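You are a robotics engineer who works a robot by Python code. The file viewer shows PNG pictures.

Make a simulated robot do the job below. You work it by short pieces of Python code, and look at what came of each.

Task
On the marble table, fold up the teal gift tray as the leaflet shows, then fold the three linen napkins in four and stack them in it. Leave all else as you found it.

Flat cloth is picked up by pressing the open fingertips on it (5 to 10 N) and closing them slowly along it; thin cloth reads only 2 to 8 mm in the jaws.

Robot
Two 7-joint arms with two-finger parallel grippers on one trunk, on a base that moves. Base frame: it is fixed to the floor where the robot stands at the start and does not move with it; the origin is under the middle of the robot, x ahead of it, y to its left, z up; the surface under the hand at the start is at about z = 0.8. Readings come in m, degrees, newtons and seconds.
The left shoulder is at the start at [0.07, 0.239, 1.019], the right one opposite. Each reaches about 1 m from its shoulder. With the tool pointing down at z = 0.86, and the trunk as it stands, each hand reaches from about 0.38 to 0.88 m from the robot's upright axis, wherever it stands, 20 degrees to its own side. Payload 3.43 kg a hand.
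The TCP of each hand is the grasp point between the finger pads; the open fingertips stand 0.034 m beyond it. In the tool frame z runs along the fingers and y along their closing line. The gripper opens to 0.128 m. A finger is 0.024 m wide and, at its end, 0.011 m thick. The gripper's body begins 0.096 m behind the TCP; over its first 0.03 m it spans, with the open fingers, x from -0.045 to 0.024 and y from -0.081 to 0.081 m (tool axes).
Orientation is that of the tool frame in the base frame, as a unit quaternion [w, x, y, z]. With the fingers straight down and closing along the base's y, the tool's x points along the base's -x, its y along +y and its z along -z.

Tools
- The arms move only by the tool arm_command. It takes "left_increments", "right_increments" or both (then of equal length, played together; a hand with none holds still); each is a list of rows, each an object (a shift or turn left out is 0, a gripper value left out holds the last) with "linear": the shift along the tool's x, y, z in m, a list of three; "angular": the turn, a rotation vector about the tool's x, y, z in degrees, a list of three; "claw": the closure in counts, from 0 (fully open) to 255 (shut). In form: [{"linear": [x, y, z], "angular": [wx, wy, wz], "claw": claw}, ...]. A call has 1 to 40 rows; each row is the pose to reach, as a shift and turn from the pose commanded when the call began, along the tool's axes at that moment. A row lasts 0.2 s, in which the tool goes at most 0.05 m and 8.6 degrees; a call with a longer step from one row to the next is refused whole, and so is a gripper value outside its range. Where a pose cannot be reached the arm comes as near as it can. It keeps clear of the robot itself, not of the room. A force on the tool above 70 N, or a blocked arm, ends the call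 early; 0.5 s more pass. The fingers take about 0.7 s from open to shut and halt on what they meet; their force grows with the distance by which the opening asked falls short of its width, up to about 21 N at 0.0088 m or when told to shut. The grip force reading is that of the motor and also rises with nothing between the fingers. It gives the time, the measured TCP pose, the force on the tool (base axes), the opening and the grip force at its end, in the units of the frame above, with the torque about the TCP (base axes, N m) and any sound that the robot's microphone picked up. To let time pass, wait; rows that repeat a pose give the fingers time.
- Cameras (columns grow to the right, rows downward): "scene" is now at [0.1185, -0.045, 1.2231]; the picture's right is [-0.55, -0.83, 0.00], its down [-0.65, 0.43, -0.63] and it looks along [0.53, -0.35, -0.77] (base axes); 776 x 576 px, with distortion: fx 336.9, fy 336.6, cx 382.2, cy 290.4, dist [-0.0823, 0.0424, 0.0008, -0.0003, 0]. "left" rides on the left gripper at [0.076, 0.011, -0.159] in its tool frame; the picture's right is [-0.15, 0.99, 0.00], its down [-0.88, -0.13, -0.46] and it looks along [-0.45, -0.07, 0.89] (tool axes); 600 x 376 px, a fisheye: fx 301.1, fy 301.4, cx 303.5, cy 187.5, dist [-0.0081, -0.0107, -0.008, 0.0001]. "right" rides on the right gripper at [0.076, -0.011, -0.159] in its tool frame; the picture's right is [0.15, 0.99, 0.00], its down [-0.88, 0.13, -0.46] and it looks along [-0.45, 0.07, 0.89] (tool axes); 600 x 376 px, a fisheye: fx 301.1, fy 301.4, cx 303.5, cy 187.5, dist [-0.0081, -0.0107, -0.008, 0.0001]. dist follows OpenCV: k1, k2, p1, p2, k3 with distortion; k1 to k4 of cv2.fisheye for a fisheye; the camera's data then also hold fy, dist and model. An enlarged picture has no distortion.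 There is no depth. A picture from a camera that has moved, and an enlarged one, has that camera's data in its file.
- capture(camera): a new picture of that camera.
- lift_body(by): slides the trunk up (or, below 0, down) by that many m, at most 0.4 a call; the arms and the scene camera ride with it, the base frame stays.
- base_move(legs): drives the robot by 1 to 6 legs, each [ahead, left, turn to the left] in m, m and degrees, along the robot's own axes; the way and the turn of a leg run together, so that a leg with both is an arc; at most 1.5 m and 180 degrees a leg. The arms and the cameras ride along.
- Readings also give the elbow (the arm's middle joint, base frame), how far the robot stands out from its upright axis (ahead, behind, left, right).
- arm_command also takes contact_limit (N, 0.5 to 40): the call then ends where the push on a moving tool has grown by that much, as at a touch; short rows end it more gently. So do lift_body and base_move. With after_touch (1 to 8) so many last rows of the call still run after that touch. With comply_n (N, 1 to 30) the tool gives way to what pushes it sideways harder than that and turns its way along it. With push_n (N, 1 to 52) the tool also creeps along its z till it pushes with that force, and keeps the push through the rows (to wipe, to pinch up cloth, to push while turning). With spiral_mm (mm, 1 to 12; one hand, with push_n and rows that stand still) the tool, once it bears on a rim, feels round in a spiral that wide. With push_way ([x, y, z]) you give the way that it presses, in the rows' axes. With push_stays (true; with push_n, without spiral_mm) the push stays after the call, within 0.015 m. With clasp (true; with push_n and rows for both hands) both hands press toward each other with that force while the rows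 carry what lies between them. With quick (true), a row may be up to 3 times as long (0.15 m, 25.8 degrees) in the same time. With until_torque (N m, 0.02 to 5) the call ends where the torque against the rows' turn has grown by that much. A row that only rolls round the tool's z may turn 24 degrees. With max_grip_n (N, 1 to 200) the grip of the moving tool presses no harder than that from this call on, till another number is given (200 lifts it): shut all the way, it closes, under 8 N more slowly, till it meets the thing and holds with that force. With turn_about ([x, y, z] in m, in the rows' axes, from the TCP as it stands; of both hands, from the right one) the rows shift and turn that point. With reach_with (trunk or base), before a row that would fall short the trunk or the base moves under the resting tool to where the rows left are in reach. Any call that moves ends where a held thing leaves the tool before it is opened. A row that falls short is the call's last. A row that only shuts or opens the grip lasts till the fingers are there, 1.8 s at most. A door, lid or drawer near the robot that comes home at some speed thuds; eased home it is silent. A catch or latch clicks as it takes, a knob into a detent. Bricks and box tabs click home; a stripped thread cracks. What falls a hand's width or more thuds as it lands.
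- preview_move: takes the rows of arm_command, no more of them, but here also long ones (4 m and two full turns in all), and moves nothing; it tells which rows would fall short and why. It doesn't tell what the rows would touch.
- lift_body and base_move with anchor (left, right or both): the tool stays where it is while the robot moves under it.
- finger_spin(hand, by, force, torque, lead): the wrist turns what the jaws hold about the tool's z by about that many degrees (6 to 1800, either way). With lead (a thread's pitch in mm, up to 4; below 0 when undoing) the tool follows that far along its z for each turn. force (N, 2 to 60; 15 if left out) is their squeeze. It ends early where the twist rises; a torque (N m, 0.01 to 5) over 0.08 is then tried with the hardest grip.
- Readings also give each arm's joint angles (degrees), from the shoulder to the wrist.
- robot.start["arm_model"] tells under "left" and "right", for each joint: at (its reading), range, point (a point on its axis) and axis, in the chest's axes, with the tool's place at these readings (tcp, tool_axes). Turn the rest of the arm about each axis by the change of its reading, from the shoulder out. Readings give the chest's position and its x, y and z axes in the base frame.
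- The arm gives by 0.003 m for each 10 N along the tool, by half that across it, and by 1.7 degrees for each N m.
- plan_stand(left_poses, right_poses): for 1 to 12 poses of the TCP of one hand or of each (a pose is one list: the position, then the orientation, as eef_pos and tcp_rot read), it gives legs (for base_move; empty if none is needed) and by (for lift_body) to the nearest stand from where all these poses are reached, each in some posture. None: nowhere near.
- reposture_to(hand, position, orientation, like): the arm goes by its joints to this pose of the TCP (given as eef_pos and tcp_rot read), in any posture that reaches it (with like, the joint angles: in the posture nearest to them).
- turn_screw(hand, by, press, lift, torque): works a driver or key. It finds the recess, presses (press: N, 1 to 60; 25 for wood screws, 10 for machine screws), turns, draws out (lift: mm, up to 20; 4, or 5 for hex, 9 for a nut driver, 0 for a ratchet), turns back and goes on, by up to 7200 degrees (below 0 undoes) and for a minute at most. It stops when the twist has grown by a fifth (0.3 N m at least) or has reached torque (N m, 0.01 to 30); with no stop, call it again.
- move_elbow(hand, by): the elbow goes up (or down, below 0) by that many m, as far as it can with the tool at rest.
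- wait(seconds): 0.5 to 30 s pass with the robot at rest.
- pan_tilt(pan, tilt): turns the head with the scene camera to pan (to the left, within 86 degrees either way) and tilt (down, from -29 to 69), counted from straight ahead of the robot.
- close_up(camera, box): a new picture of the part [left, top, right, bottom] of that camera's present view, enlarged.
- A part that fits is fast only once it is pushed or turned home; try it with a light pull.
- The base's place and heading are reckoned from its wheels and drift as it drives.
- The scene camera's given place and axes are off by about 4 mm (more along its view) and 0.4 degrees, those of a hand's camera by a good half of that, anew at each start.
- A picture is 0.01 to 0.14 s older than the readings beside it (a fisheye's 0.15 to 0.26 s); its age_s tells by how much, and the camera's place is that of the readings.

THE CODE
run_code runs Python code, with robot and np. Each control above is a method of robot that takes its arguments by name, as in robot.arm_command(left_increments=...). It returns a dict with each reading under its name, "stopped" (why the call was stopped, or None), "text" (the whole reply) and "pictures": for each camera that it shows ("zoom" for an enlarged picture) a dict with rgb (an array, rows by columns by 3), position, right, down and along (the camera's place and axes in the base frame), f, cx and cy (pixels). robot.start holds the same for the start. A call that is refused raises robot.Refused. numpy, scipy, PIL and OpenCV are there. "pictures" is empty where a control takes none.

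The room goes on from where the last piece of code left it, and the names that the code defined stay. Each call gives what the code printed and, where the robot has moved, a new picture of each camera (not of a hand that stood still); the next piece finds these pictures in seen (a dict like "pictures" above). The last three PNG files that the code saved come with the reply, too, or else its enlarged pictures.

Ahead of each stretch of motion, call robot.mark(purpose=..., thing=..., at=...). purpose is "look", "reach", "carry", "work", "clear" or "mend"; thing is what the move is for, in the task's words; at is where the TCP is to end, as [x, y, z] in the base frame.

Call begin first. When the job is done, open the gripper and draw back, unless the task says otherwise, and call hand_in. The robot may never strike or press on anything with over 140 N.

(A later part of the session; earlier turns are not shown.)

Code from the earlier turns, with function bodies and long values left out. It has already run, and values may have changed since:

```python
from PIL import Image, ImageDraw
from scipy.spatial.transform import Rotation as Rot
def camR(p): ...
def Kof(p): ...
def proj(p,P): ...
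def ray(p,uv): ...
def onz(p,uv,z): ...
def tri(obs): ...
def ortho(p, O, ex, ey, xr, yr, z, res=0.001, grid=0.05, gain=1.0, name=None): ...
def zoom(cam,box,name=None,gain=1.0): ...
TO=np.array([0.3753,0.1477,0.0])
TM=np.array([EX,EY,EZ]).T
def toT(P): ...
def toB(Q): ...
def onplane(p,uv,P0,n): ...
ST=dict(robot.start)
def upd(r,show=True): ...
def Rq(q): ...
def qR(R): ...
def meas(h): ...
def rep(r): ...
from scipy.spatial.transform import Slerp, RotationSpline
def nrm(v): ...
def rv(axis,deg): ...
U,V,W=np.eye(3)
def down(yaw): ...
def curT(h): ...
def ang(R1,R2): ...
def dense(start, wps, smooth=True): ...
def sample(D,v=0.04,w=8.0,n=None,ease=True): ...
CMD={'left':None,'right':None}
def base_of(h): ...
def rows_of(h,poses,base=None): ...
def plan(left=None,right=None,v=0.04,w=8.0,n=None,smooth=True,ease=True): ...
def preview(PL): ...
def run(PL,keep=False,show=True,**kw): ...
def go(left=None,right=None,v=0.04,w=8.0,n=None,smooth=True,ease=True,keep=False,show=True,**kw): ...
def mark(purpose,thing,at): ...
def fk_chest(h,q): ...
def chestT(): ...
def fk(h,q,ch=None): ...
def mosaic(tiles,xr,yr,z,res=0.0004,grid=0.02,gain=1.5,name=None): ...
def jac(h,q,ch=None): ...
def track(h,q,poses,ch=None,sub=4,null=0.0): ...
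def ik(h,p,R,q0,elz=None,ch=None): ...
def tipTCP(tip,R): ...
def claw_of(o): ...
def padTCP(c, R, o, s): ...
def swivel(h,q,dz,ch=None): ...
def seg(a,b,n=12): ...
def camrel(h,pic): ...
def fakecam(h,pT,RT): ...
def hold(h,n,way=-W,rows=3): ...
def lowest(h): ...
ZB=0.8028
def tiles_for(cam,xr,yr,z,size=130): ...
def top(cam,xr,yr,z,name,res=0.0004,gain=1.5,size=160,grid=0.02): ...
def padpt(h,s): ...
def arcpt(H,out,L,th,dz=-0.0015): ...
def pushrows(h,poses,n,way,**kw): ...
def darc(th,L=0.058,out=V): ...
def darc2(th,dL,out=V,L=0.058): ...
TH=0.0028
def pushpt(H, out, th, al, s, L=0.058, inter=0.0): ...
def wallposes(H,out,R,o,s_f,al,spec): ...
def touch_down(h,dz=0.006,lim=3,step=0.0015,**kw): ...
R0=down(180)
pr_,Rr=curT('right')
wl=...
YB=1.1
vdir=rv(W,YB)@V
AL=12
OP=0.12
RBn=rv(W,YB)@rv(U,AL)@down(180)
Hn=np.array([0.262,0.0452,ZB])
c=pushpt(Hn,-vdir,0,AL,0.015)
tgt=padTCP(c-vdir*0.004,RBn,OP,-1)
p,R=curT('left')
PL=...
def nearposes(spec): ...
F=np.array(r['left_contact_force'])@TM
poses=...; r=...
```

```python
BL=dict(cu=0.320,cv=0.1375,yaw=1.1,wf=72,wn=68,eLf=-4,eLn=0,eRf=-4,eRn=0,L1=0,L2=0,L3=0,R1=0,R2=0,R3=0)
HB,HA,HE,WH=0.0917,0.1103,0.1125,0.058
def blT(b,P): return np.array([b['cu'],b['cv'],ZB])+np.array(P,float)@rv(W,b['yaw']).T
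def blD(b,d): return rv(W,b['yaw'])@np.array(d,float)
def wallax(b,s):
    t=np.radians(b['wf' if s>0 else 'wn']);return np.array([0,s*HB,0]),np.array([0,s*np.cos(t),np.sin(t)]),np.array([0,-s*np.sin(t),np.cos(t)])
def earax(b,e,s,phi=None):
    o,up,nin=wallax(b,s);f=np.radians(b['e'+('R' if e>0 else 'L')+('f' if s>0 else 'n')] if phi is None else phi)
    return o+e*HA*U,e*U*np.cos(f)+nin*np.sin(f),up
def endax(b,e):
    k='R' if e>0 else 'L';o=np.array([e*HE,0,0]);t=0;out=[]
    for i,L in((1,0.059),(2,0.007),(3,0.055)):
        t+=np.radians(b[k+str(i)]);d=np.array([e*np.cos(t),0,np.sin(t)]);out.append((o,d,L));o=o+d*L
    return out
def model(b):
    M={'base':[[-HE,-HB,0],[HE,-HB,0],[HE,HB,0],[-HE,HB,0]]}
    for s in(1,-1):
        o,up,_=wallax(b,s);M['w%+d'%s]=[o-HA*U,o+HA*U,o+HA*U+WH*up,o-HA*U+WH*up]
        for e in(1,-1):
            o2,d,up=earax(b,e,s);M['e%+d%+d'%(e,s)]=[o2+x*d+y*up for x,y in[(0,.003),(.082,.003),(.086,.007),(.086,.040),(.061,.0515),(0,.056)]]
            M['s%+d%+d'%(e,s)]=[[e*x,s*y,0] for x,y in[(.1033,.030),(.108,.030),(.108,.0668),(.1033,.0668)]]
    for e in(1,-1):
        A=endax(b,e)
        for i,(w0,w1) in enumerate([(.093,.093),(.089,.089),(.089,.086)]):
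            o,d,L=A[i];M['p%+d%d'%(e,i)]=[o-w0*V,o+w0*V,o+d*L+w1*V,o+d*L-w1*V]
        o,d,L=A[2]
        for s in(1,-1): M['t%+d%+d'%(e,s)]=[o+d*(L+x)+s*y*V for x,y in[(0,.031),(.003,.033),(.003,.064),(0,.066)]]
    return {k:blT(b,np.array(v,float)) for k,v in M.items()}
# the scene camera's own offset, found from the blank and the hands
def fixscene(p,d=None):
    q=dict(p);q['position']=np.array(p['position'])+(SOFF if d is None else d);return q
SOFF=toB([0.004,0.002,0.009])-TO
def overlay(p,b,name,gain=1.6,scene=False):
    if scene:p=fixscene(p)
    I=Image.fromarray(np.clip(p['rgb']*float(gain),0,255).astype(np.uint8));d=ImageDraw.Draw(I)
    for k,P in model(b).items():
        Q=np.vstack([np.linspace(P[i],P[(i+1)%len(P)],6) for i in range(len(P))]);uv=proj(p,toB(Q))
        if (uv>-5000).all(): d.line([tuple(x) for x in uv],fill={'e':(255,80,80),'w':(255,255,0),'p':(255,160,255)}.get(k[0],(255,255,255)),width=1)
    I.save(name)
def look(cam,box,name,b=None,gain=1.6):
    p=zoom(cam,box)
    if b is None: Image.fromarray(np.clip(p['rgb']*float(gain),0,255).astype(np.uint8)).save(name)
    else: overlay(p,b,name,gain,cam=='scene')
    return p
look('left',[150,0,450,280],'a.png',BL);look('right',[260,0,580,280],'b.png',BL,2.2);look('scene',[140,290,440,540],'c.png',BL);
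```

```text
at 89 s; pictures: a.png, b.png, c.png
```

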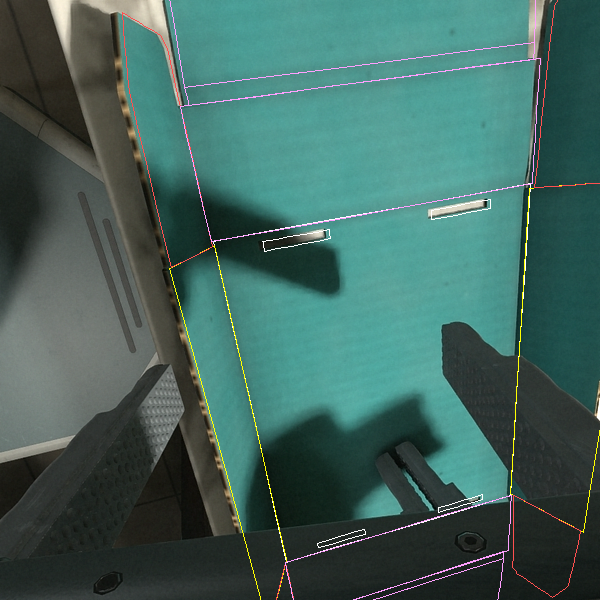

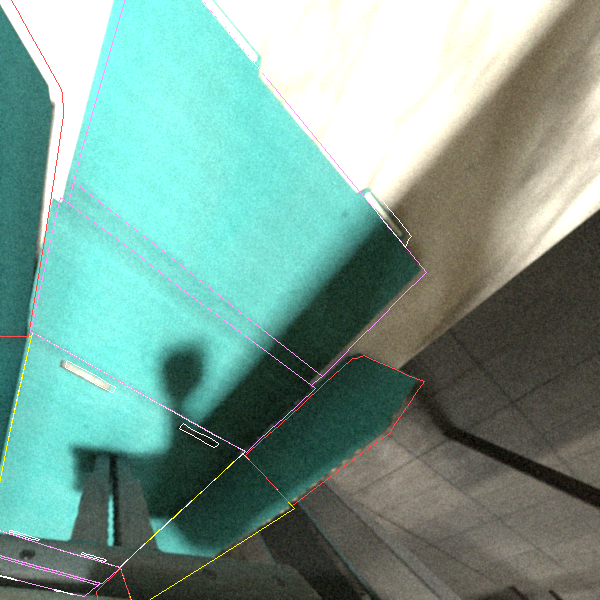

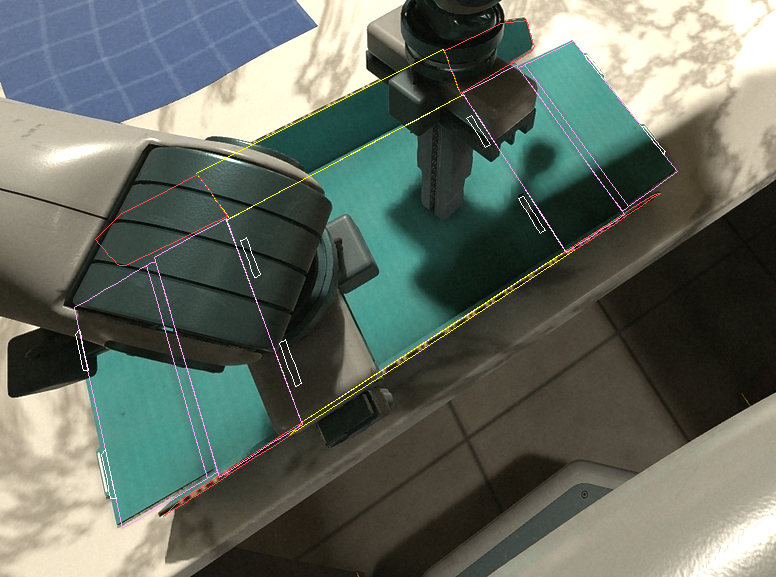

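```python
pl,Rl_=curT('left');pr_,Rr=curT('right');CMD['left']=None;CMD['right']=None
ds=[0,0,0.006,0.020,0.038,0.056,0.069,0.075]
dl=[0.004,0.009,0.010,0.010,0.010,0.010,0.010,0.010]
PL={'left':[(pl+vdir*(d+e)-[0,0,min(0.006,0.003*(i+1))],Rl_) for i,(d,e) in enumerate(zip(ds,dl))],
    'right':[(pr_+vdir*d+[0,0,0.004 if i==0 else 0.0064],Rr) for i,d in enumerate(ds)]}
r=preview(PL)
mark('carry','teal gift tray: slide it back onto the table',PL['left'][-1][0])
r=run(PL)
b=dict(BL);b['cv']+=0.075;b['cu']-=0.0014
look('left',[150,0,450,280],'a.png',b);look('right',[120,0,580,280],'b.png',b,2.);
```

```text
8 rows: every row is in reach
t 91.1 stopped: None
  l T [0.2594 0.1491 0.8928] x [-1.   -0.02  0.  ] z [-0.01  0.24 -0.97] F [-0.2 -1.2 -0.9] M [ 0.14 -0.04 -0.01] open 0.1193 g 0.4 
     q [90.0, 16.5, -104.5, 131.7, 67.7, -85.9, 28.1] elb [-0.05  0.2   1.19]
  r T [0.3722 0.2155 0.8389] x [ 0.91  0.33 -0.26] z [-0.24 -0.09 -0.97] F [ 0.3 -5.7 11.2] M [-0.21 -0.15  0.  ] open 0.0042 g 0.0 
     q [68.8, 36.8, -83.5, 114.7, -99.7, 78.7, 146.8] elb [0.75 0.13 1.07]
  > left joints allow a turn about the tool's z of: [230.0, -160.0]
  > right joints allow a turn about the tool's z of: [30.0, -320.0]
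at 91 s; pictures: scene, right, left, a.png, b.png
```

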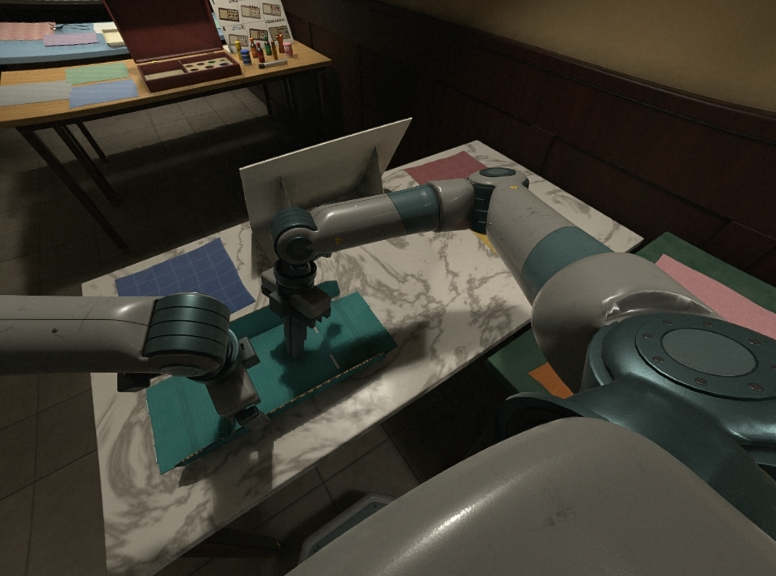

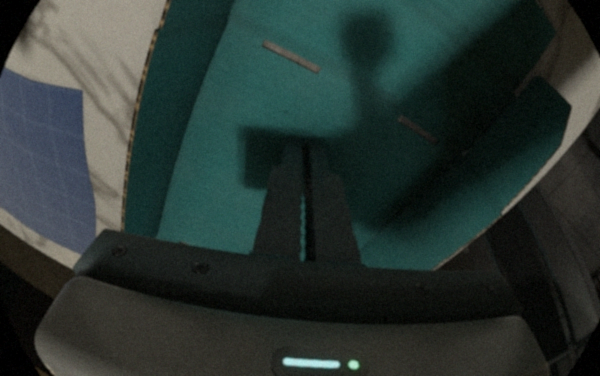

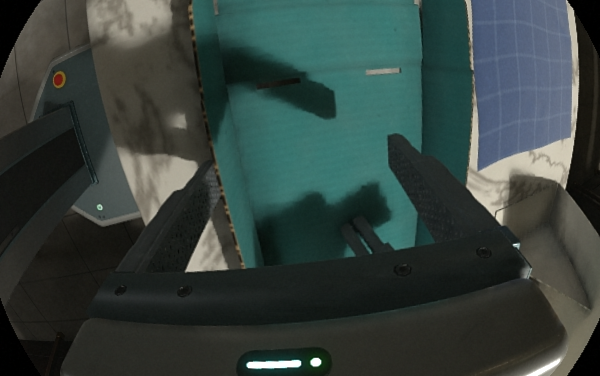

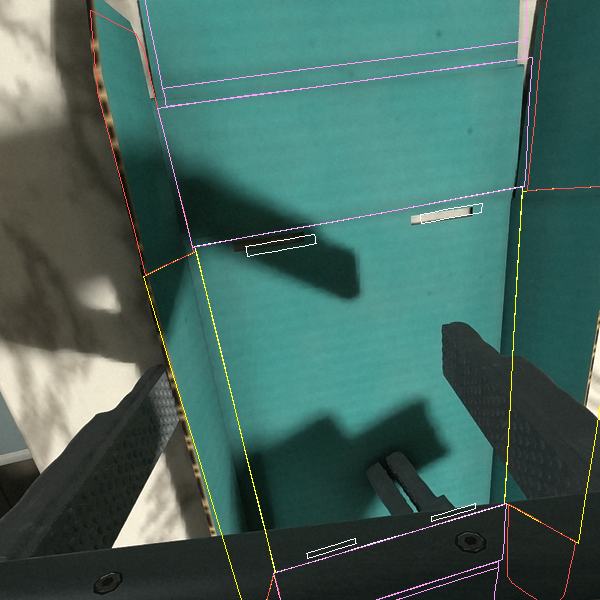

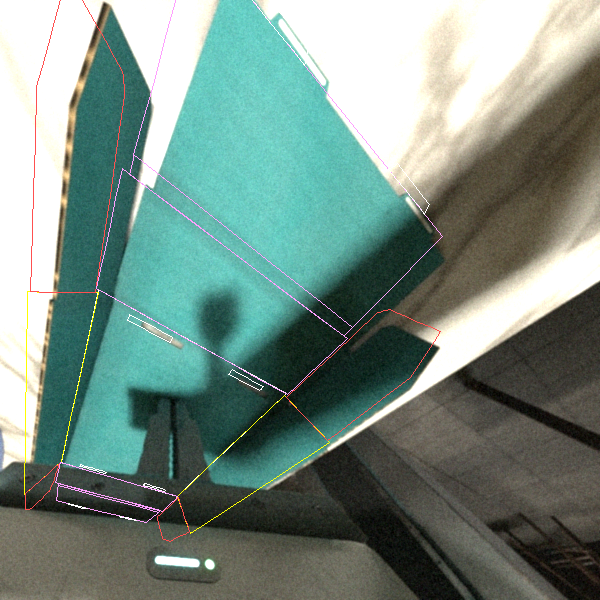

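```python
TLb=top('left',(0.12,0.32),(0.08,0.34),ZB,'a.png',res=0.0003,grid=0.01)
TRb=top('right',(0.36,0.56),(0.08,0.34),ZB,'b.png',res=0.0003,grid=0.01,gain=2)
```

```text
at 91 s; pictures: a.png, b.png
```

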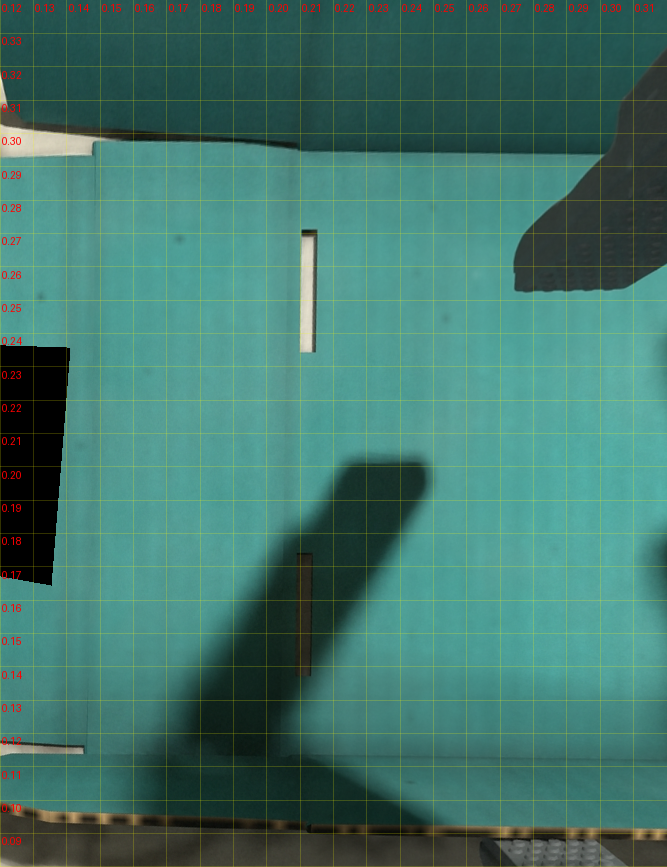

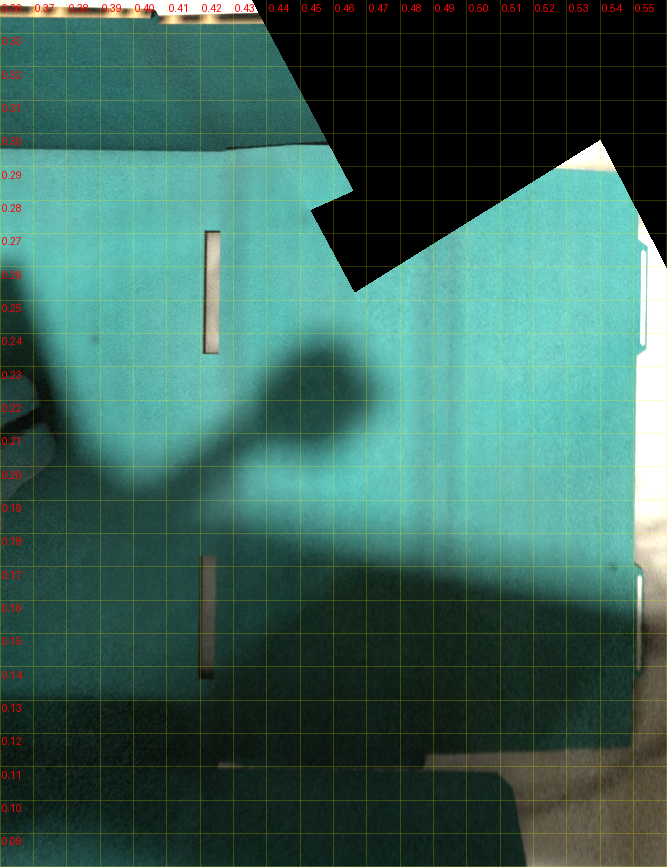

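```python
BL.update(cu=0.3175,cv=0.203,yaw=-0.75)
def earpost(b,e,s,phi,R,hx,hy,x=0.055,z=0.018,gap=0.0,bh=None):
    f=np.radians(phi)
    if bh is None: bh=np.interp(phi,[0,40,90,120,170],[0.096,0.098,0.100,0.100,0.100])
    d=np.array([e*np.cos(f),-s*np.sin(f),0]);n=np.array([e*np.sin(f),s*np.cos(f),0]);nw=blD(b,n)
    sup=hx*abs(nw@nrm(R[:,0]*[1,1,0]))+hy*abs(nw@nrm(R[:,1]*[1,1,0]))
    return blT(b,np.array([e*HA,s*bh,z])+x*d+(sup+TH+gap)*n)
Rv=down(180+BL['yaw']);OP=0.10
def fingerTCP(c,R,o,s): return np.array(c)-0.034*R[:,2]-s*(o/2+0.0055)*R[:,1]
def np_(phi,gap=0,z=0.018,x=0.055): return (fingerTCP(earpost(BL,-1,-1,phi,Rv,0.012,0.0055,gap=gap,z=z,x=x),Rv,OP,-1),Rv,claw_of(OP))
CMD['left']=None
p,R=curT('left')
wps=[(p+[-0.03,-0.014,-0.004],rv(U,10)@down(180),claw_of(0.11)),np_(0,gap=0.022,z=0.022)]
PL=plan(left=wps,v=0.035)
PL['left']+=[np_(0,gap=0.006)]+[np_(f) for f in(10,28,48,68,88,108,126,140)]
r=preview(PL)
if 'every row' in r['text']:
    mark('work','teal gift tray: fold in the near left ear',PL['left'][-1][0])
    r=run(PL,keep=True)
    b=dict(BL);b.update(eLn=140,wn=62)
    look('left',[120,20,360,260],'a.png',b)
```

```text
14 rows: every row is in reach
t 94.5 stopped: None
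  l T [0.2402 0.2062 0.8543] x [-1.    0.01  0.  ] z [-0.  0. -1.] F [-1.  -0.1 -0.1] M [ 0.03 -0.04 -0.05] open 0.0987 g 0.1 
     q [87.9, 21.5, -105.2, 114.6, 81.1, -76.4, 3.0] elb [-0.09  0.19  1.18]
  r T [0.3721 0.2166 0.8387] x [ 0.91  0.33 -0.26] z [-0.24 -0.09 -0.97] F [ 0.8 -2.8 10.5] M [-0.19 -0.18  0.01] open 0.0042 g 0.1 
     q [68.7, 36.8, -83.5, 114.7, -100.1, 78.6, 146.9] elb [0.75 0.13 1.07]
  > left joints allow a turn about the tool's z of: [170.0, -170.0]
at 94 s; pictures: scene, left, a.png
```

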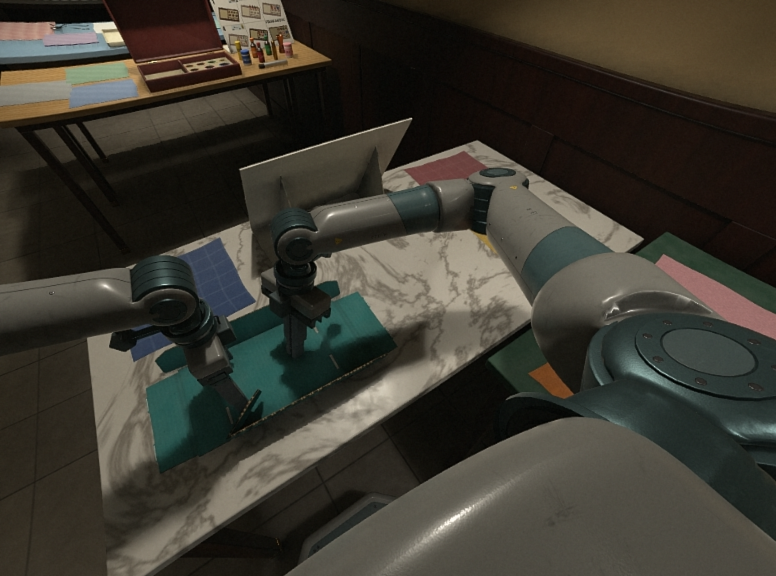

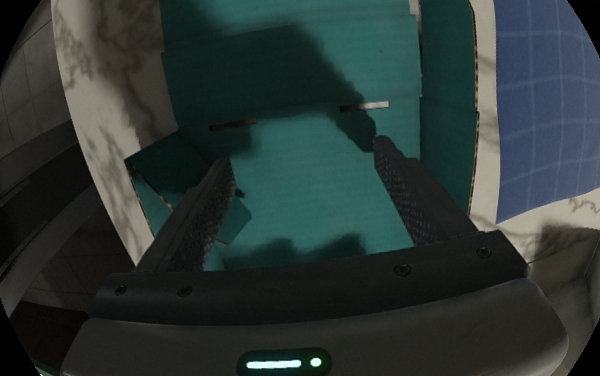

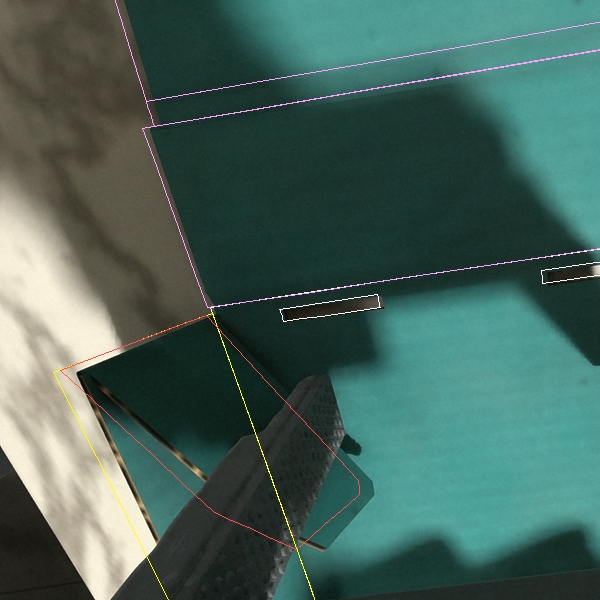

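```python
PL={'left':[np_(f) for f in(152,161,167)]}
mark('work','teal gift tray: fold in the near left ear',PL['left'][-1][0])
r=run(PL,keep=True)
b=dict(BL);b.update(eLn=163,wn=66)
look('left',[120,20,360,260],'a.png',b);look('scene',[180,360,320,470],'b.png',b,2);
```

```text
t 95.6 stopped: None
  l T [0.2586 0.1822 0.8546] x [-1.    0.01  0.  ] z [-0.  0. -1.] F [-1.1  0.1 -0.5] M [ 0.1  -0.11 -0.01] open 0.0987 g 0.2 
     q [87.3, 19.1, -105.0, 117.1, 80.0, -77.2, 8.2] elb [-0.07  0.2   1.17]
  r T [0.3721 0.2166 0.8387] x [ 0.91  0.33 -0.26] z [-0.24 -0.09 -0.97] F [ 0.2 -3.  10.4] M [-0.16 -0.14  0.03] open 0.0042 g 0.0 
     q [68.7, 36.8, -83.5, 114.7, -100.1, 78.6, 146.9] elb [0.75 0.13 1.07]
  > left joints allow a turn about the tool's z of: [180.0, -170.0]
at 96 s; pictures: scene, left, a.png, b.png
```

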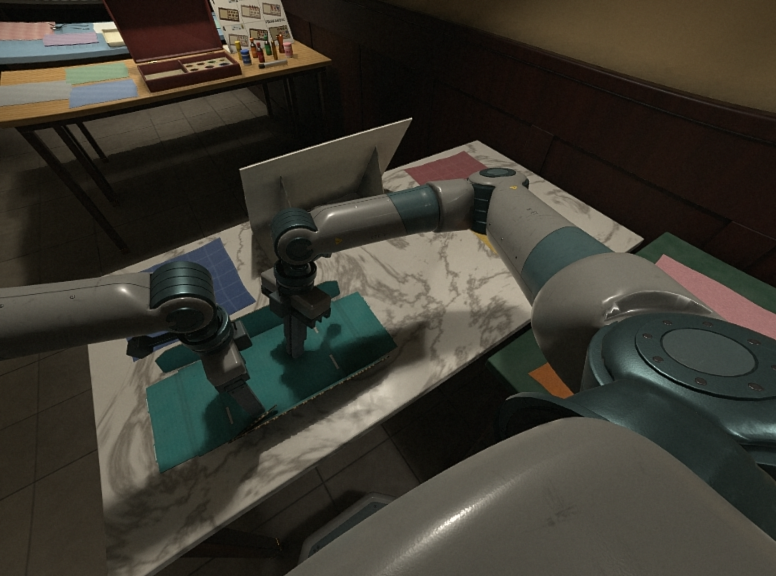

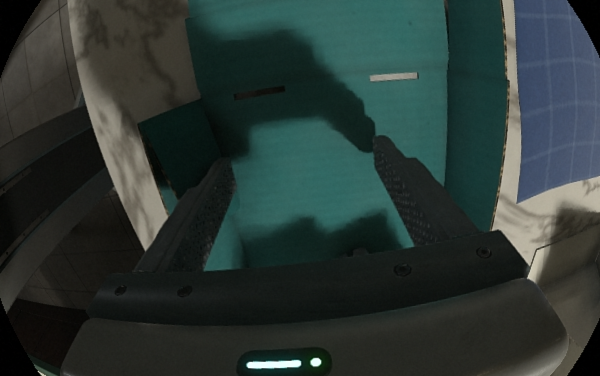

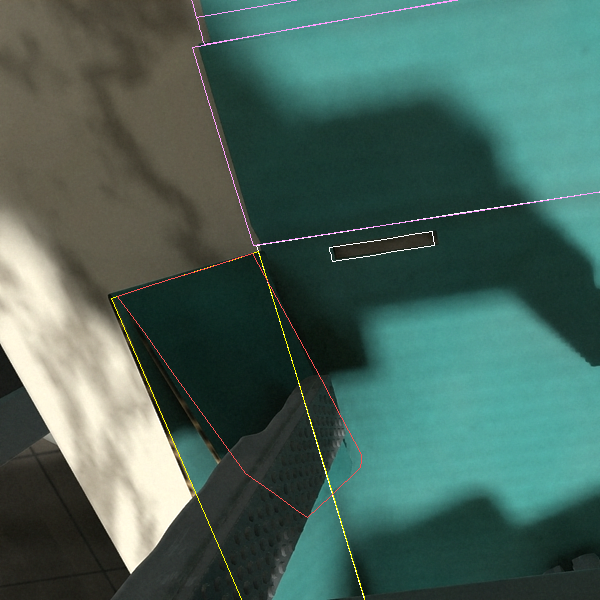

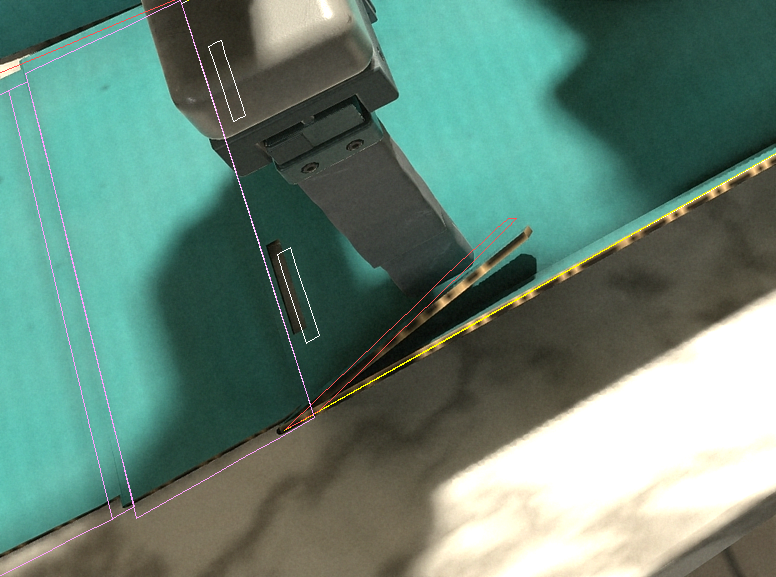

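```python
def np2(phi,o,gap=0,z=0.018,x=0.055): return (fingerTCP(earpost(BL,-1,-1,phi,Rv,0.012,0.0055,gap=gap,z=z,x=x),Rv,o,-1),Rv,claw_of(o))
def post(e,s,phi,R,gap=0,z=0.018,x=0.055): return (tipTCP(earpost(BL,e,s,phi,R,0.012,0.012,gap=gap,z=z,x=x),R),R,claw_of(0.002))
PL={'left':[np2(172,0.1),np2(172,0.1)]}
r=run(PL,keep=True,show=False)
PL={'left':[np2(155,0.1),np2(130,0.09,z=0.02),np2(105,0.075,z=0.028),np2(82,0.055,z=0.045)]}
tg=post(-1,1,-4,Rv,gap=0.022,z=0.022)
rest=sample(dense(PL['left'][-1],[(tipTCP(blT(BL,[-0.155,0.02,0.075]),Rv),Rv,claw_of(0.02)),(tipTCP(blT(BL,[-0.163,0.115,0.074]),Rv),Rv,claw_of(0.002)),(tg[0]+[0,0.002,0.028],Rv),tg]),v=0.04)
PL['left']+=rest
r=preview(PL)
mark('reach','teal gift tray: far left ear',tg[0])
r=run(PL,keep=True)
b=dict(BL);b.update(eLn=84,wn=67)
look('left',[100,20,400,290],'a.png',b);look('scene',[130,320,330,480],'b.png',b,2);
```

```text
11 rows: every row is in reach
t 99.5 stopped: None
  l T [0.1569 0.3425 0.8582] x [-1.    0.01 -0.  ] z [ 0.  0. -1.] F [-0.5 -0.2  0. ] M [ 0.04 -0.08  0.  ] open 0.0 g 16.2 
     q [88.6, 27.3, -104.4, 93.4, 87.7, -74.8, -24.8] elb [-0.13  0.18  1.18]
  r T [0.3719 0.2166 0.8387] x [ 0.91  0.33 -0.26] z [-0.24 -0.09 -0.97] F [ 0.8 -3.  10.2] M [-0.15 -0.13  0.  ] open 0.0042 g 0.1 
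     q [68.6, 36.8, -83.6, 114.7, -100.3, 78.5, 146.9] elb [0.75 0.13 1.07]
  > left joints allow a turn about the tool's z of: [140.0, -200.0]
at 99 s; pictures: scene, left, a.png, b.png
```

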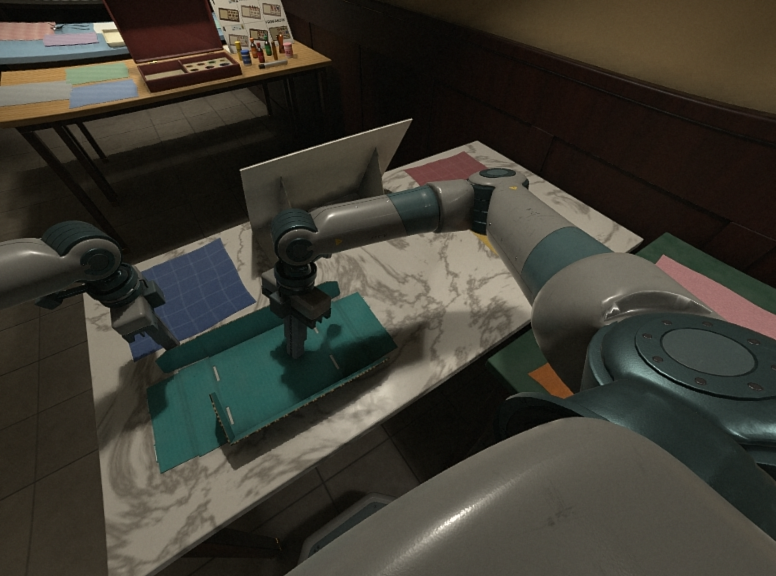

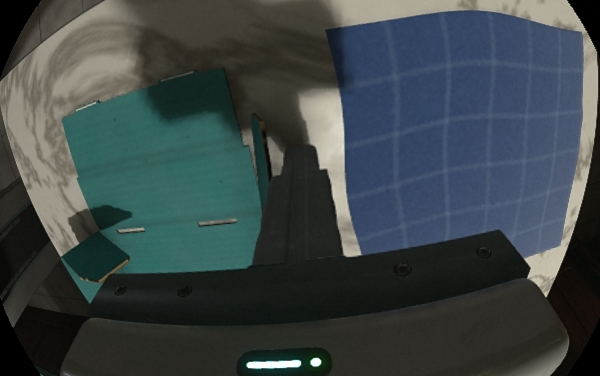

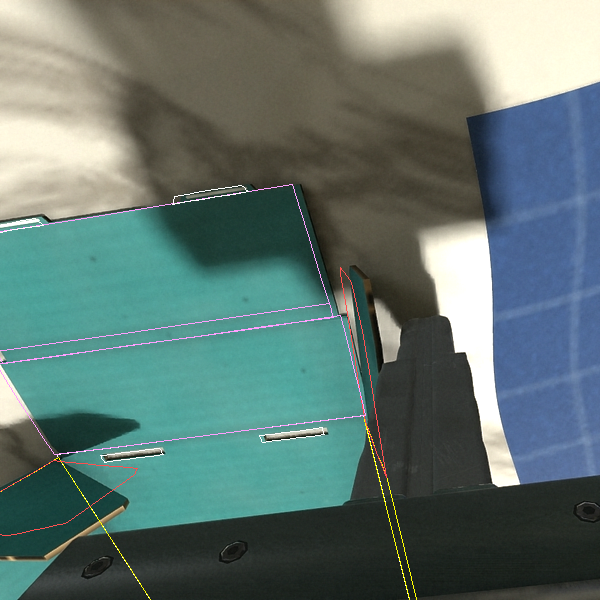

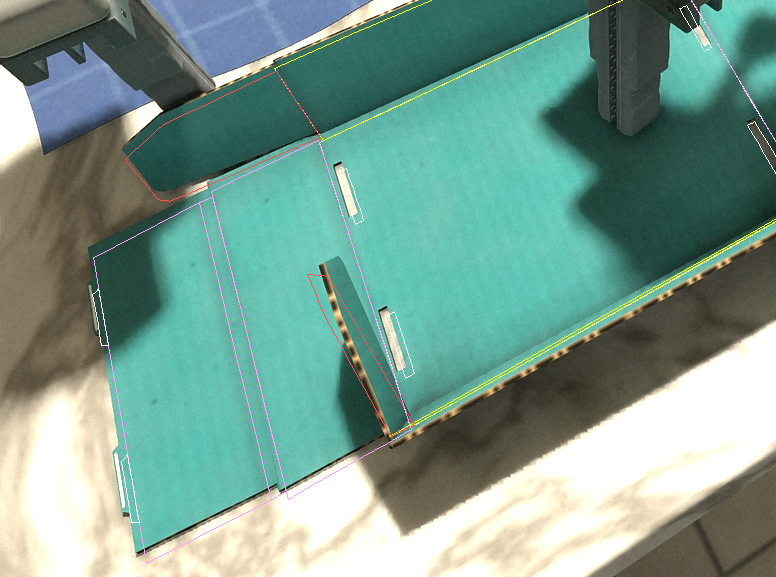

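```python
def post(e,s,phi,R,gap=0,z=0.018,x=0.055): return (tipTCP(earpost(BL,e,s,phi,R,0.012,0.012,gap=gap,z=z,x=x),R),R,claw_of(0.005))
PL={'left':[post(-1,1,-4,Rv,gap=0.008)]+[post(-1,1,f,Rv) for f in(8,28,50,72,94,116,136,152,163,170,172,172)]}
r=preview(PL)
mark('work','teal gift tray: fold in the far left ear',PL['left'][-1][0])
r=run(PL,keep=True)
b=dict(BL);b.update(eLn=92,wn=67,eLf=170,wf=70)
look('scene',[130,300,330,460],'b.png',b,2);
RLh=rv(V,-20)@Rv
pLh=tipTCP(blT(BL,[-0.058,0.0,0.0042]),RLh)
PL={'left':[post(-1,1,158,Rv),post(-1,1,138,rv(V,-3)@Rv,x=0.062),post(-1,1,120,rv(V,-7)@Rv,x=0.078)]}
PL['left']+=sample(dense(PL['left'][-1],[(pLh+[-0.008,0.004,0.012],rv(V,-15)@Rv),(pLh+[0,0,0.003],RLh)]),v=0.02)
mark('reach','teal gift tray: base, to hold it down',pLh)
r=run(PL,keep=True,show=False);print(lowest('left'))
p,R=curT('left');CMD['left']=None
mark('work','teal gift tray: hold the base down',pLh)
r=pushrows('left',[(p-[0,0,0.002],R)]+[(p-[0,0,0.004],R)]*3,12,-W,push_stays=True);print(lowest('left'))
```

```text
13 rows: every row is in reach
t 102.2 stopped: None
  l T [0.2608 0.2792 0.8548] x [-1.    0.01 -0.  ] z [ 0. -0. -1.] F [-0.9 -1.2 -1. ] M [ 0.09 -0.09  0.  ] open 0.0038 g 0.0 
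     q [87.9, 17.6, -104.0, 99.7, 85.3, -75.8, -8.5] elb [-0.06  0.2   1.18]
  r T [0.372  0.2167 0.8387] x [ 0.91  0.33 -0.26] z [-0.24 -0.09 -0.97] F [ 0.2 -2.5 10.3] M [-0.2  -0.13  0.02] open 0.0042 g 0.1 
     q [68.7, 36.8, -83.5, 114.7, -100.1, 78.6, 146.9] elb [0.75 0.13 1.07]
  > left joints allow a turn about the tool's z of: [160.0, -180.0]
[np.float64(0.8058865832465415), np.float64(0.8059580160056987)]
t 105.2 stopped: None
  l T [0.2481 0.2038 0.8388] x [-0.94  0.01 -0.35] z [ 0.35  0.   -0.94] F [-0.8 -2.  14.2] M [ 0.04 -0.09  0.03] open 0.0038 g 0.1 
     q [79.6, 32.5, -100.3, 118.0, 75.6, -60.1, -4.1] elb [-0.16  0.15  1.13]
  r T [0.372  0.2165 0.8387] x [ 0.91  0.33 -0.26] z [-0.24 -0.09 -0.97] F [ 0.5 -2.  11. ] M [-0.11 -0.17  0.02] open 0.0042 g 0.2 
     q [68.6, 36.8, -83.6, 114.5, -100.2, 78.5, 146.7] elb [0.75 0.13 1.07]
  > left joints allow a turn about the tool's z of: [170.0, -180.0]
[np.float64(0.8026939412055207), np.float64(0.8027591505731292)]
at 105 s; pictures: scene, left, b.png
```

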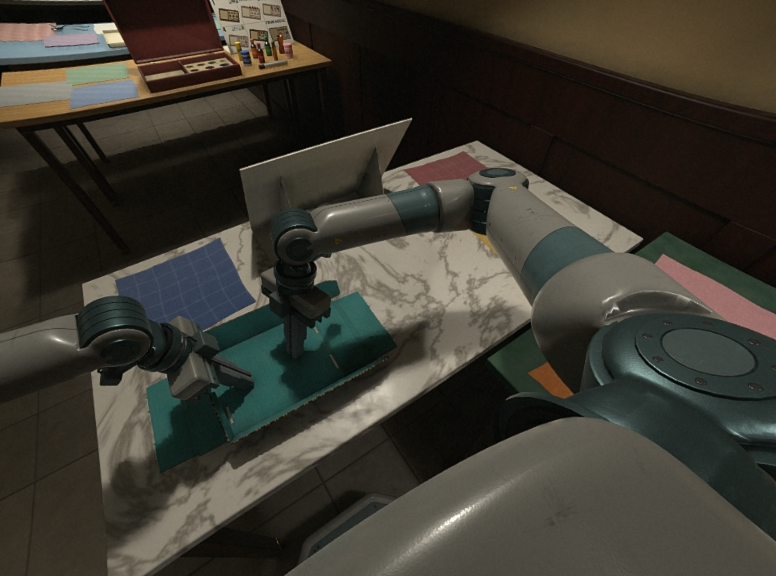

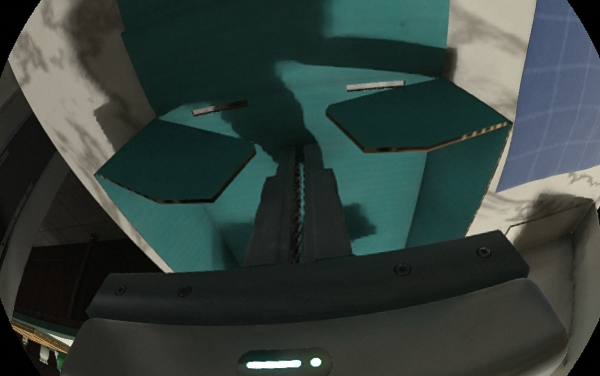

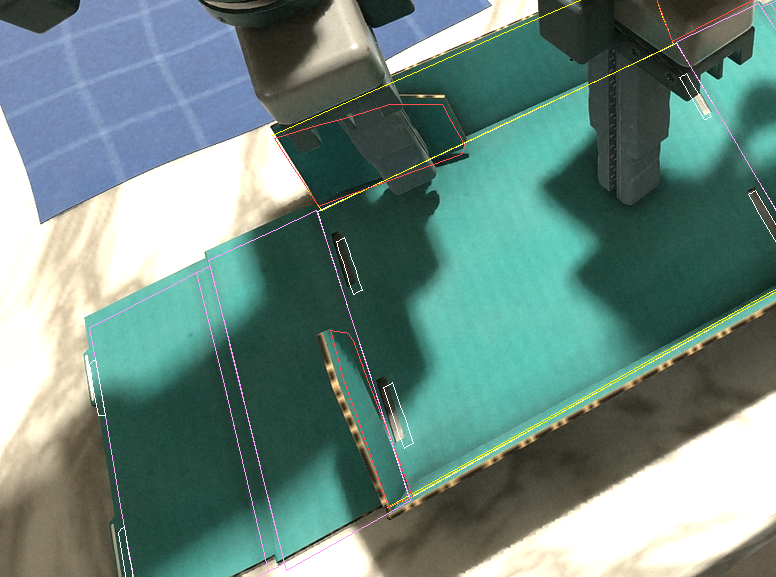

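```python
BL.update(eLn=91,eLf=92,wn=68,wf=71)
Rn0=rv(U,-8)@down(45);Rn1=rv(V,6)@down(40)
def Rmix(Ra,Rb,f): return Slerp([0,1],Rot.from_matrix([Ra,Rb]))(np.clip(f,0,1)).as_matrix()
CMD['right']=None
p,R=curT('right')
tg=post(1,-1,0,Rn0,gap=0.026,z=0.022)
PL=plan(right=[(p+[0.006,-0.005,0.04],R),(tipTCP(blT(BL,[0.11,-0.055,0.082]),Rn0),Rmix(R,Rn0,0.6)),(tg[0]+[-0.004,0.004,0.052],Rn0),tg],v=0.04)
n1=len(PL['right'])
PL['right']+=[post(1,-1,0,Rn0,gap=0.011)]+[post(1,-1,f,Rmix(Rn0,Rn1,f/110),gap=max(0,0.005*(1-f/70))) for f in(10,28,50,72,94,116,136,152,163,170,173,173)]
r=preview(PL)
for x in track('right',ST['right_joint angles'],PL['right'])[::3]: print(x[0].round(0),round(x[1],4),x[2].round(2))
if 'every row' in r['text']:
    mark('reach','teal gift tray: near right ear',tg[0])
    r=run({'right':PL['right'][:n1]},keep=True,show=False)
    mark('work','teal gift tray: fold in the near right ear',PL['right'][-1][0])
    r=run({'right':PL['right'][n1:]},keep=True)
    b=dict(BL);b.update(eRn=170,wn=66)
    look('scene',[240,300,440,460],'b.png',b,2);look('right',[150,20,450,290],'a.png',b,2)
```

```text
22 rows: every row is in reach
[ 70.  37. -83. 115. -98.  80. 147.] 0.0 [0.75 0.13 1.08]
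[ 77.  42. -82. 127. -91.  89. 141.] 0.0 [0.78 0.12 1.13]
[ 76.  48. -86. 142. -93.  93. 140.] 0.0 [0.82 0.09 1.13]
[  70.   48.  -89.  138. -101.   90.  135.] 0.0 [0.82 0.08 1.1 ]
[  71.   49.  -87.  131. -102.   87.  130.] 0.0 [0.82 0.08 1.1 ]
[  70.   42.  -87.  129. -107.   86.  137.] 0.0 [0.78 0.11 1.09]
[  70.   36.  -87.  131. -109.   88.  145.] 0.0 [0.75 0.13 1.08]
[  70.   35.  -87.  132. -109.   88.  147.] 0.0 [0.74 0.14 1.08]
t 110.3 stopped: None
  l T [0.2482 0.204  0.8389] x [-0.94  0.01 -0.34] z [ 0.34 -0.   -0.94] F [-1.5 -2.3 11.8] M [-0.01 -0.08  0.03] open 0.0038 g 0.1 
     q [79.6, 32.5, -100.2, 118.1, 75.6, -60.3, -4.0] elb [-0.16  0.15  1.13]
  r T [0.3796 0.1297 0.8508] x [ 0.76  0.65 -0.07] z [-0.1  0.  -1. ] F [2.9 1.7 1.9] M [ 0.05 -0.18  0.04] open 0.0049 g 0.3 
     q [69.6, 35.2, -87.9, 132.9, -110.0, 88.5, 147.2] elb [0.74 0.14 1.07]
  > right joints allow a turn about the tool's z of: [30.0, -330.0]
at 111 s; pictures: scene, right, b.png, a.png
```

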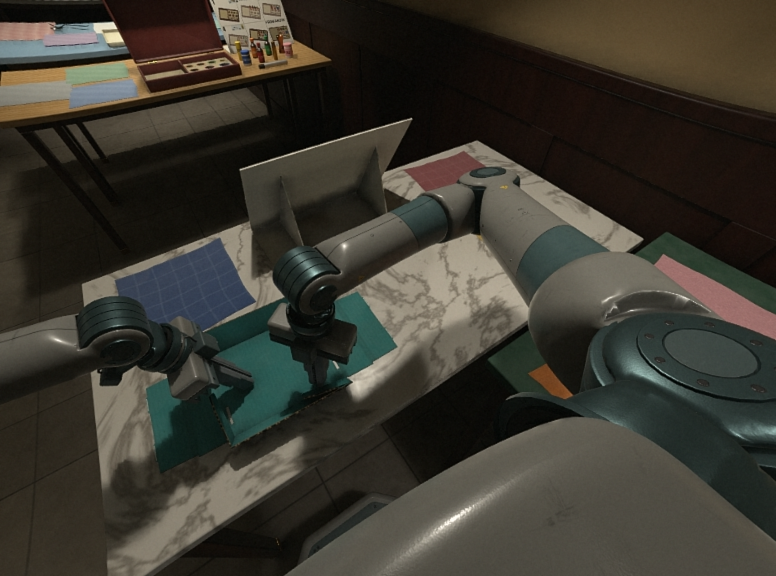

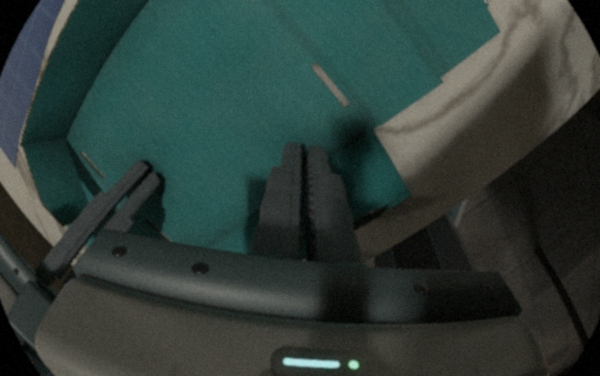

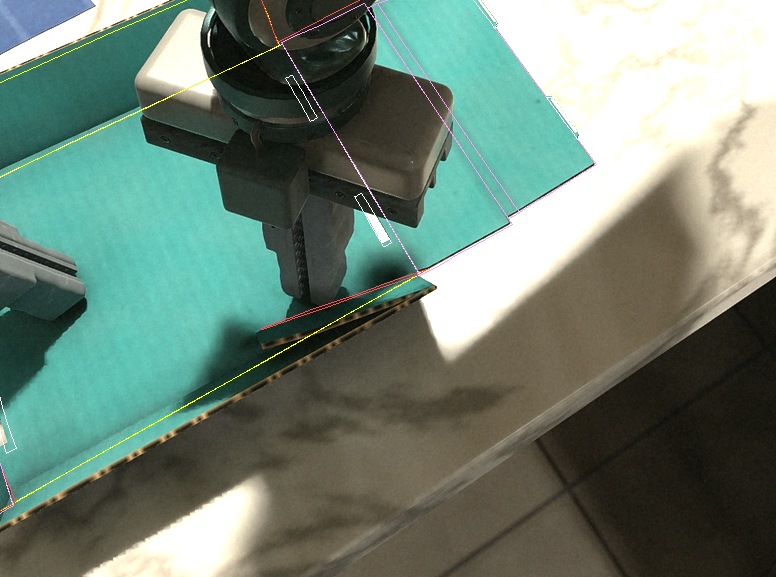

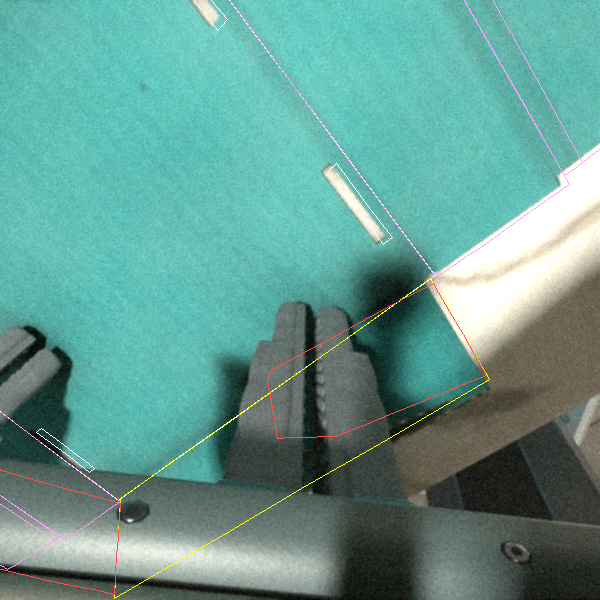

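```python
CMD['right']=None
Rf1=rv(V,6)@down(35)
PL={'right':[post(1,-1,156,Rn1),post(1,-1,130,Rn1,z=0.02),post(1,-1,105,Rn1,z=0.028),post(1,-1,82,Rn1,z=0.045)]}
tg=post(1,1,-4,Rf1,gap=0.022,z=0.022)
PL['right']+=sample(dense(PL['right'][-1],[(tipTCP(blT(BL,[0.158,0.02,0.075]),Rf1),Rf1),(tipTCP(blT(BL,[0.163,0.115,0.074]),Rf1),Rf1),(tg[0]+[0,0.002,0.028],Rf1),tg]),v=0.04)
n1=len(PL['right'])
PL['right']+=[post(1,1,-4,Rf1,gap=0.008)]+[post(1,1,f,Rf1) for f in(8,28,50,72,94,116,136,152,163,170,172,172)]
r=preview(PL)
print('tg',tg[0], 'camera', tg[0]+Rf1@[0.105,0,-0.17])
if 'every row' in r['text']:
    mark('reach','teal gift tray: far right ear',tg[0])
    r=run({'right':PL['right'][:n1]},keep=True,show=False)
    mark('work','teal gift tray: fold in the far right ear',PL['right'][-1][0])
    r=run({'right':PL['right'][n1:]},keep=True)
    b=dict(BL);b.update(eRn=91,eRf=170,wn=66)
    look('scene',[220,270,420,430],'b.png',b,2);look('right',[150,0,500,290],'a.png',b,2)
```

```text
25 rows: every row is in reach
tg [0.4852 0.342  0.8586] camera [0.5885 0.4022 1.0187]
t 116.2 stopped: None
  l T [0.2482 0.204  0.8389] x [-0.94  0.01 -0.35] z [ 0.35  0.   -0.94] F [-1.4 -2.  12. ] M [ 0.04 -0.11  0.04] open 0.0038 g 0.1 
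     q [79.7, 32.5, -100.1, 118.2, 75.7, -60.3, -3.9] elb [-0.16  0.15  1.13]
  r T [0.3804 0.2746 0.8533] x [ 0.82  0.57 -0.09] z [-0.11 -0.01 -0.99] F [ 0.3 -1.2 -0.3] M [ 0.11 -0.07 -0.03] open 0.0046 g 0.0 
     q [73.4, 32.5, -84.6, 107.6, -102.6, 84.8, 130.4] elb [0.72 0.16 1.09]
  > right joints allow a turn about the tool's z of: [40.0, -300.0]
at 116 s; pictures: scene, right, b.png, a.png
```

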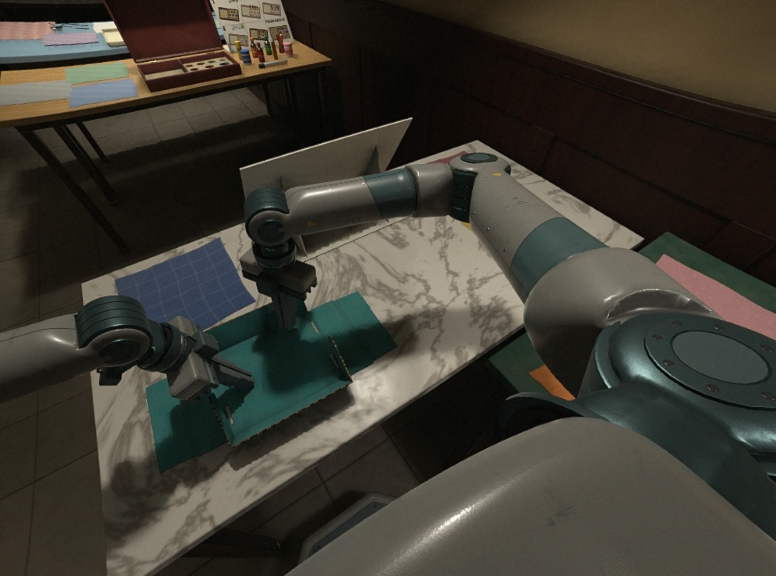

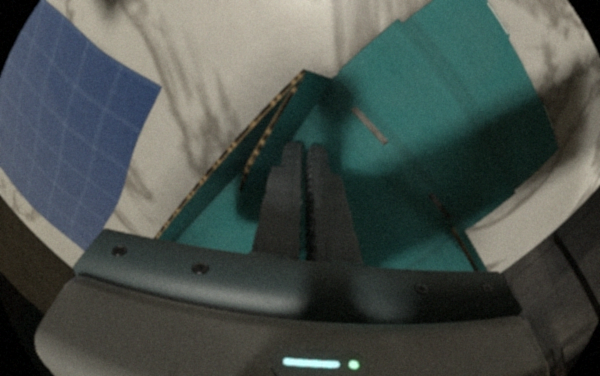

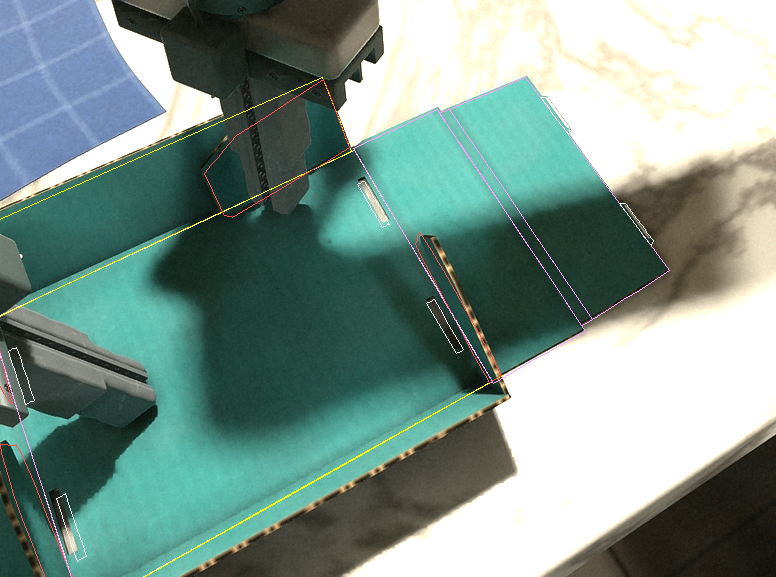

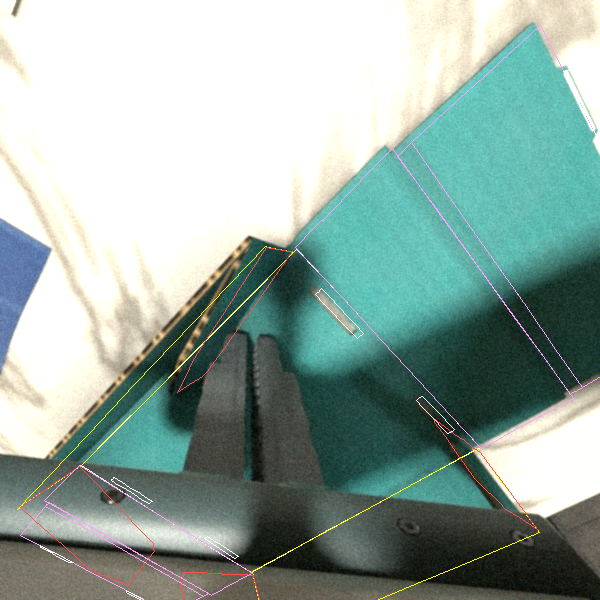

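```python
BL.update(eRn=90,eRf=91,wn=66,wf=69)
CMD['right']=None
OE=0.075
def Rend(e,al,b=None): 
    b=b or BL
    return rv(W,b['yaw'])@rv(V,e*al)@down(90 if e>0 else 270)
print(Rend(1,3.4))
cR=blT(BL,[0.2335+0.006,0,0.003])
tg=padTCP(cR,Rend(1,3.4),OE,1)
PL={'right':[post(1,1,156,Rf1),post(1,1,130,rv(W,5)@Rf1,z=0.02),post(1,1,105,rv(W,12)@Rf1,z=0.03),post(1,1,82,rv(W,19)@Rf1,z=0.048)]}
PL['right']+=sample(dense(PL['right'][-1],[(tipTCP(blT(BL,[0.18,0.02,0.052]),Rend(1,4)),rv(W,-16)@Rend(1,4),claw_of(0.045)),(tg+[0,0,0.016],Rend(1,3.4),claw_of(OE)),(tg,Rend(1,3.4))]),v=0.03,w=7.5)
r=preview(PL)
if 'every row' in r['text']:
    mark('reach','teal gift tray: free edge of the right end flap',tg)
    r=run(PL,show=False)
    r=hold('left',25,rows=2)
    print(padpt('right',1),lowest('right'))
    look('right',[200,40,440,280],'a.png',BL,1.8);look('scene',[140,290,440,500],'b.png',BL,1.8)
```

```text
[[ 0.0131  0.9982 -0.0593]
 [ 0.9999 -0.0131  0.0008]
 [-0.     -0.0593 -0.9982]]
11 rows: every row is in reach
t 120.5 stopped: None
  l T [0.2482 0.204  0.8387] x [-0.94  0.01 -0.35] z [ 0.35  0.   -0.94] F [-3.5 -2.8 23.2] M [-0.05 -0.09  0.02] open 0.0038 g 0.0 
     q [79.4, 32.5, -100.1, 117.9, 75.5, -60.2, -4.2] elb [-0.16  0.15  1.13]
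  r T [0.5206 0.201  0.8421] x [0.01 1.   0.  ] z [-0.06  0.01 -1.  ] F [-0.4 -0.3  0.2] M [ 0.05 -0.07  0.  ] open 0.0752 g 0.0 
     q [72.5, 53.1, -88.9, 123.7, -105.2, 81.5, 72.6] elb [0.84 0.06 1.12]
  > left joints allow a turn about the tool's z of: [170.0, -180.0]
[0.5559 0.2007 0.8058] [np.float64(0.810537360759209), np.float64(0.8051185134655652)]
at 121 s; pictures: scene, right, a.png, b.png
```

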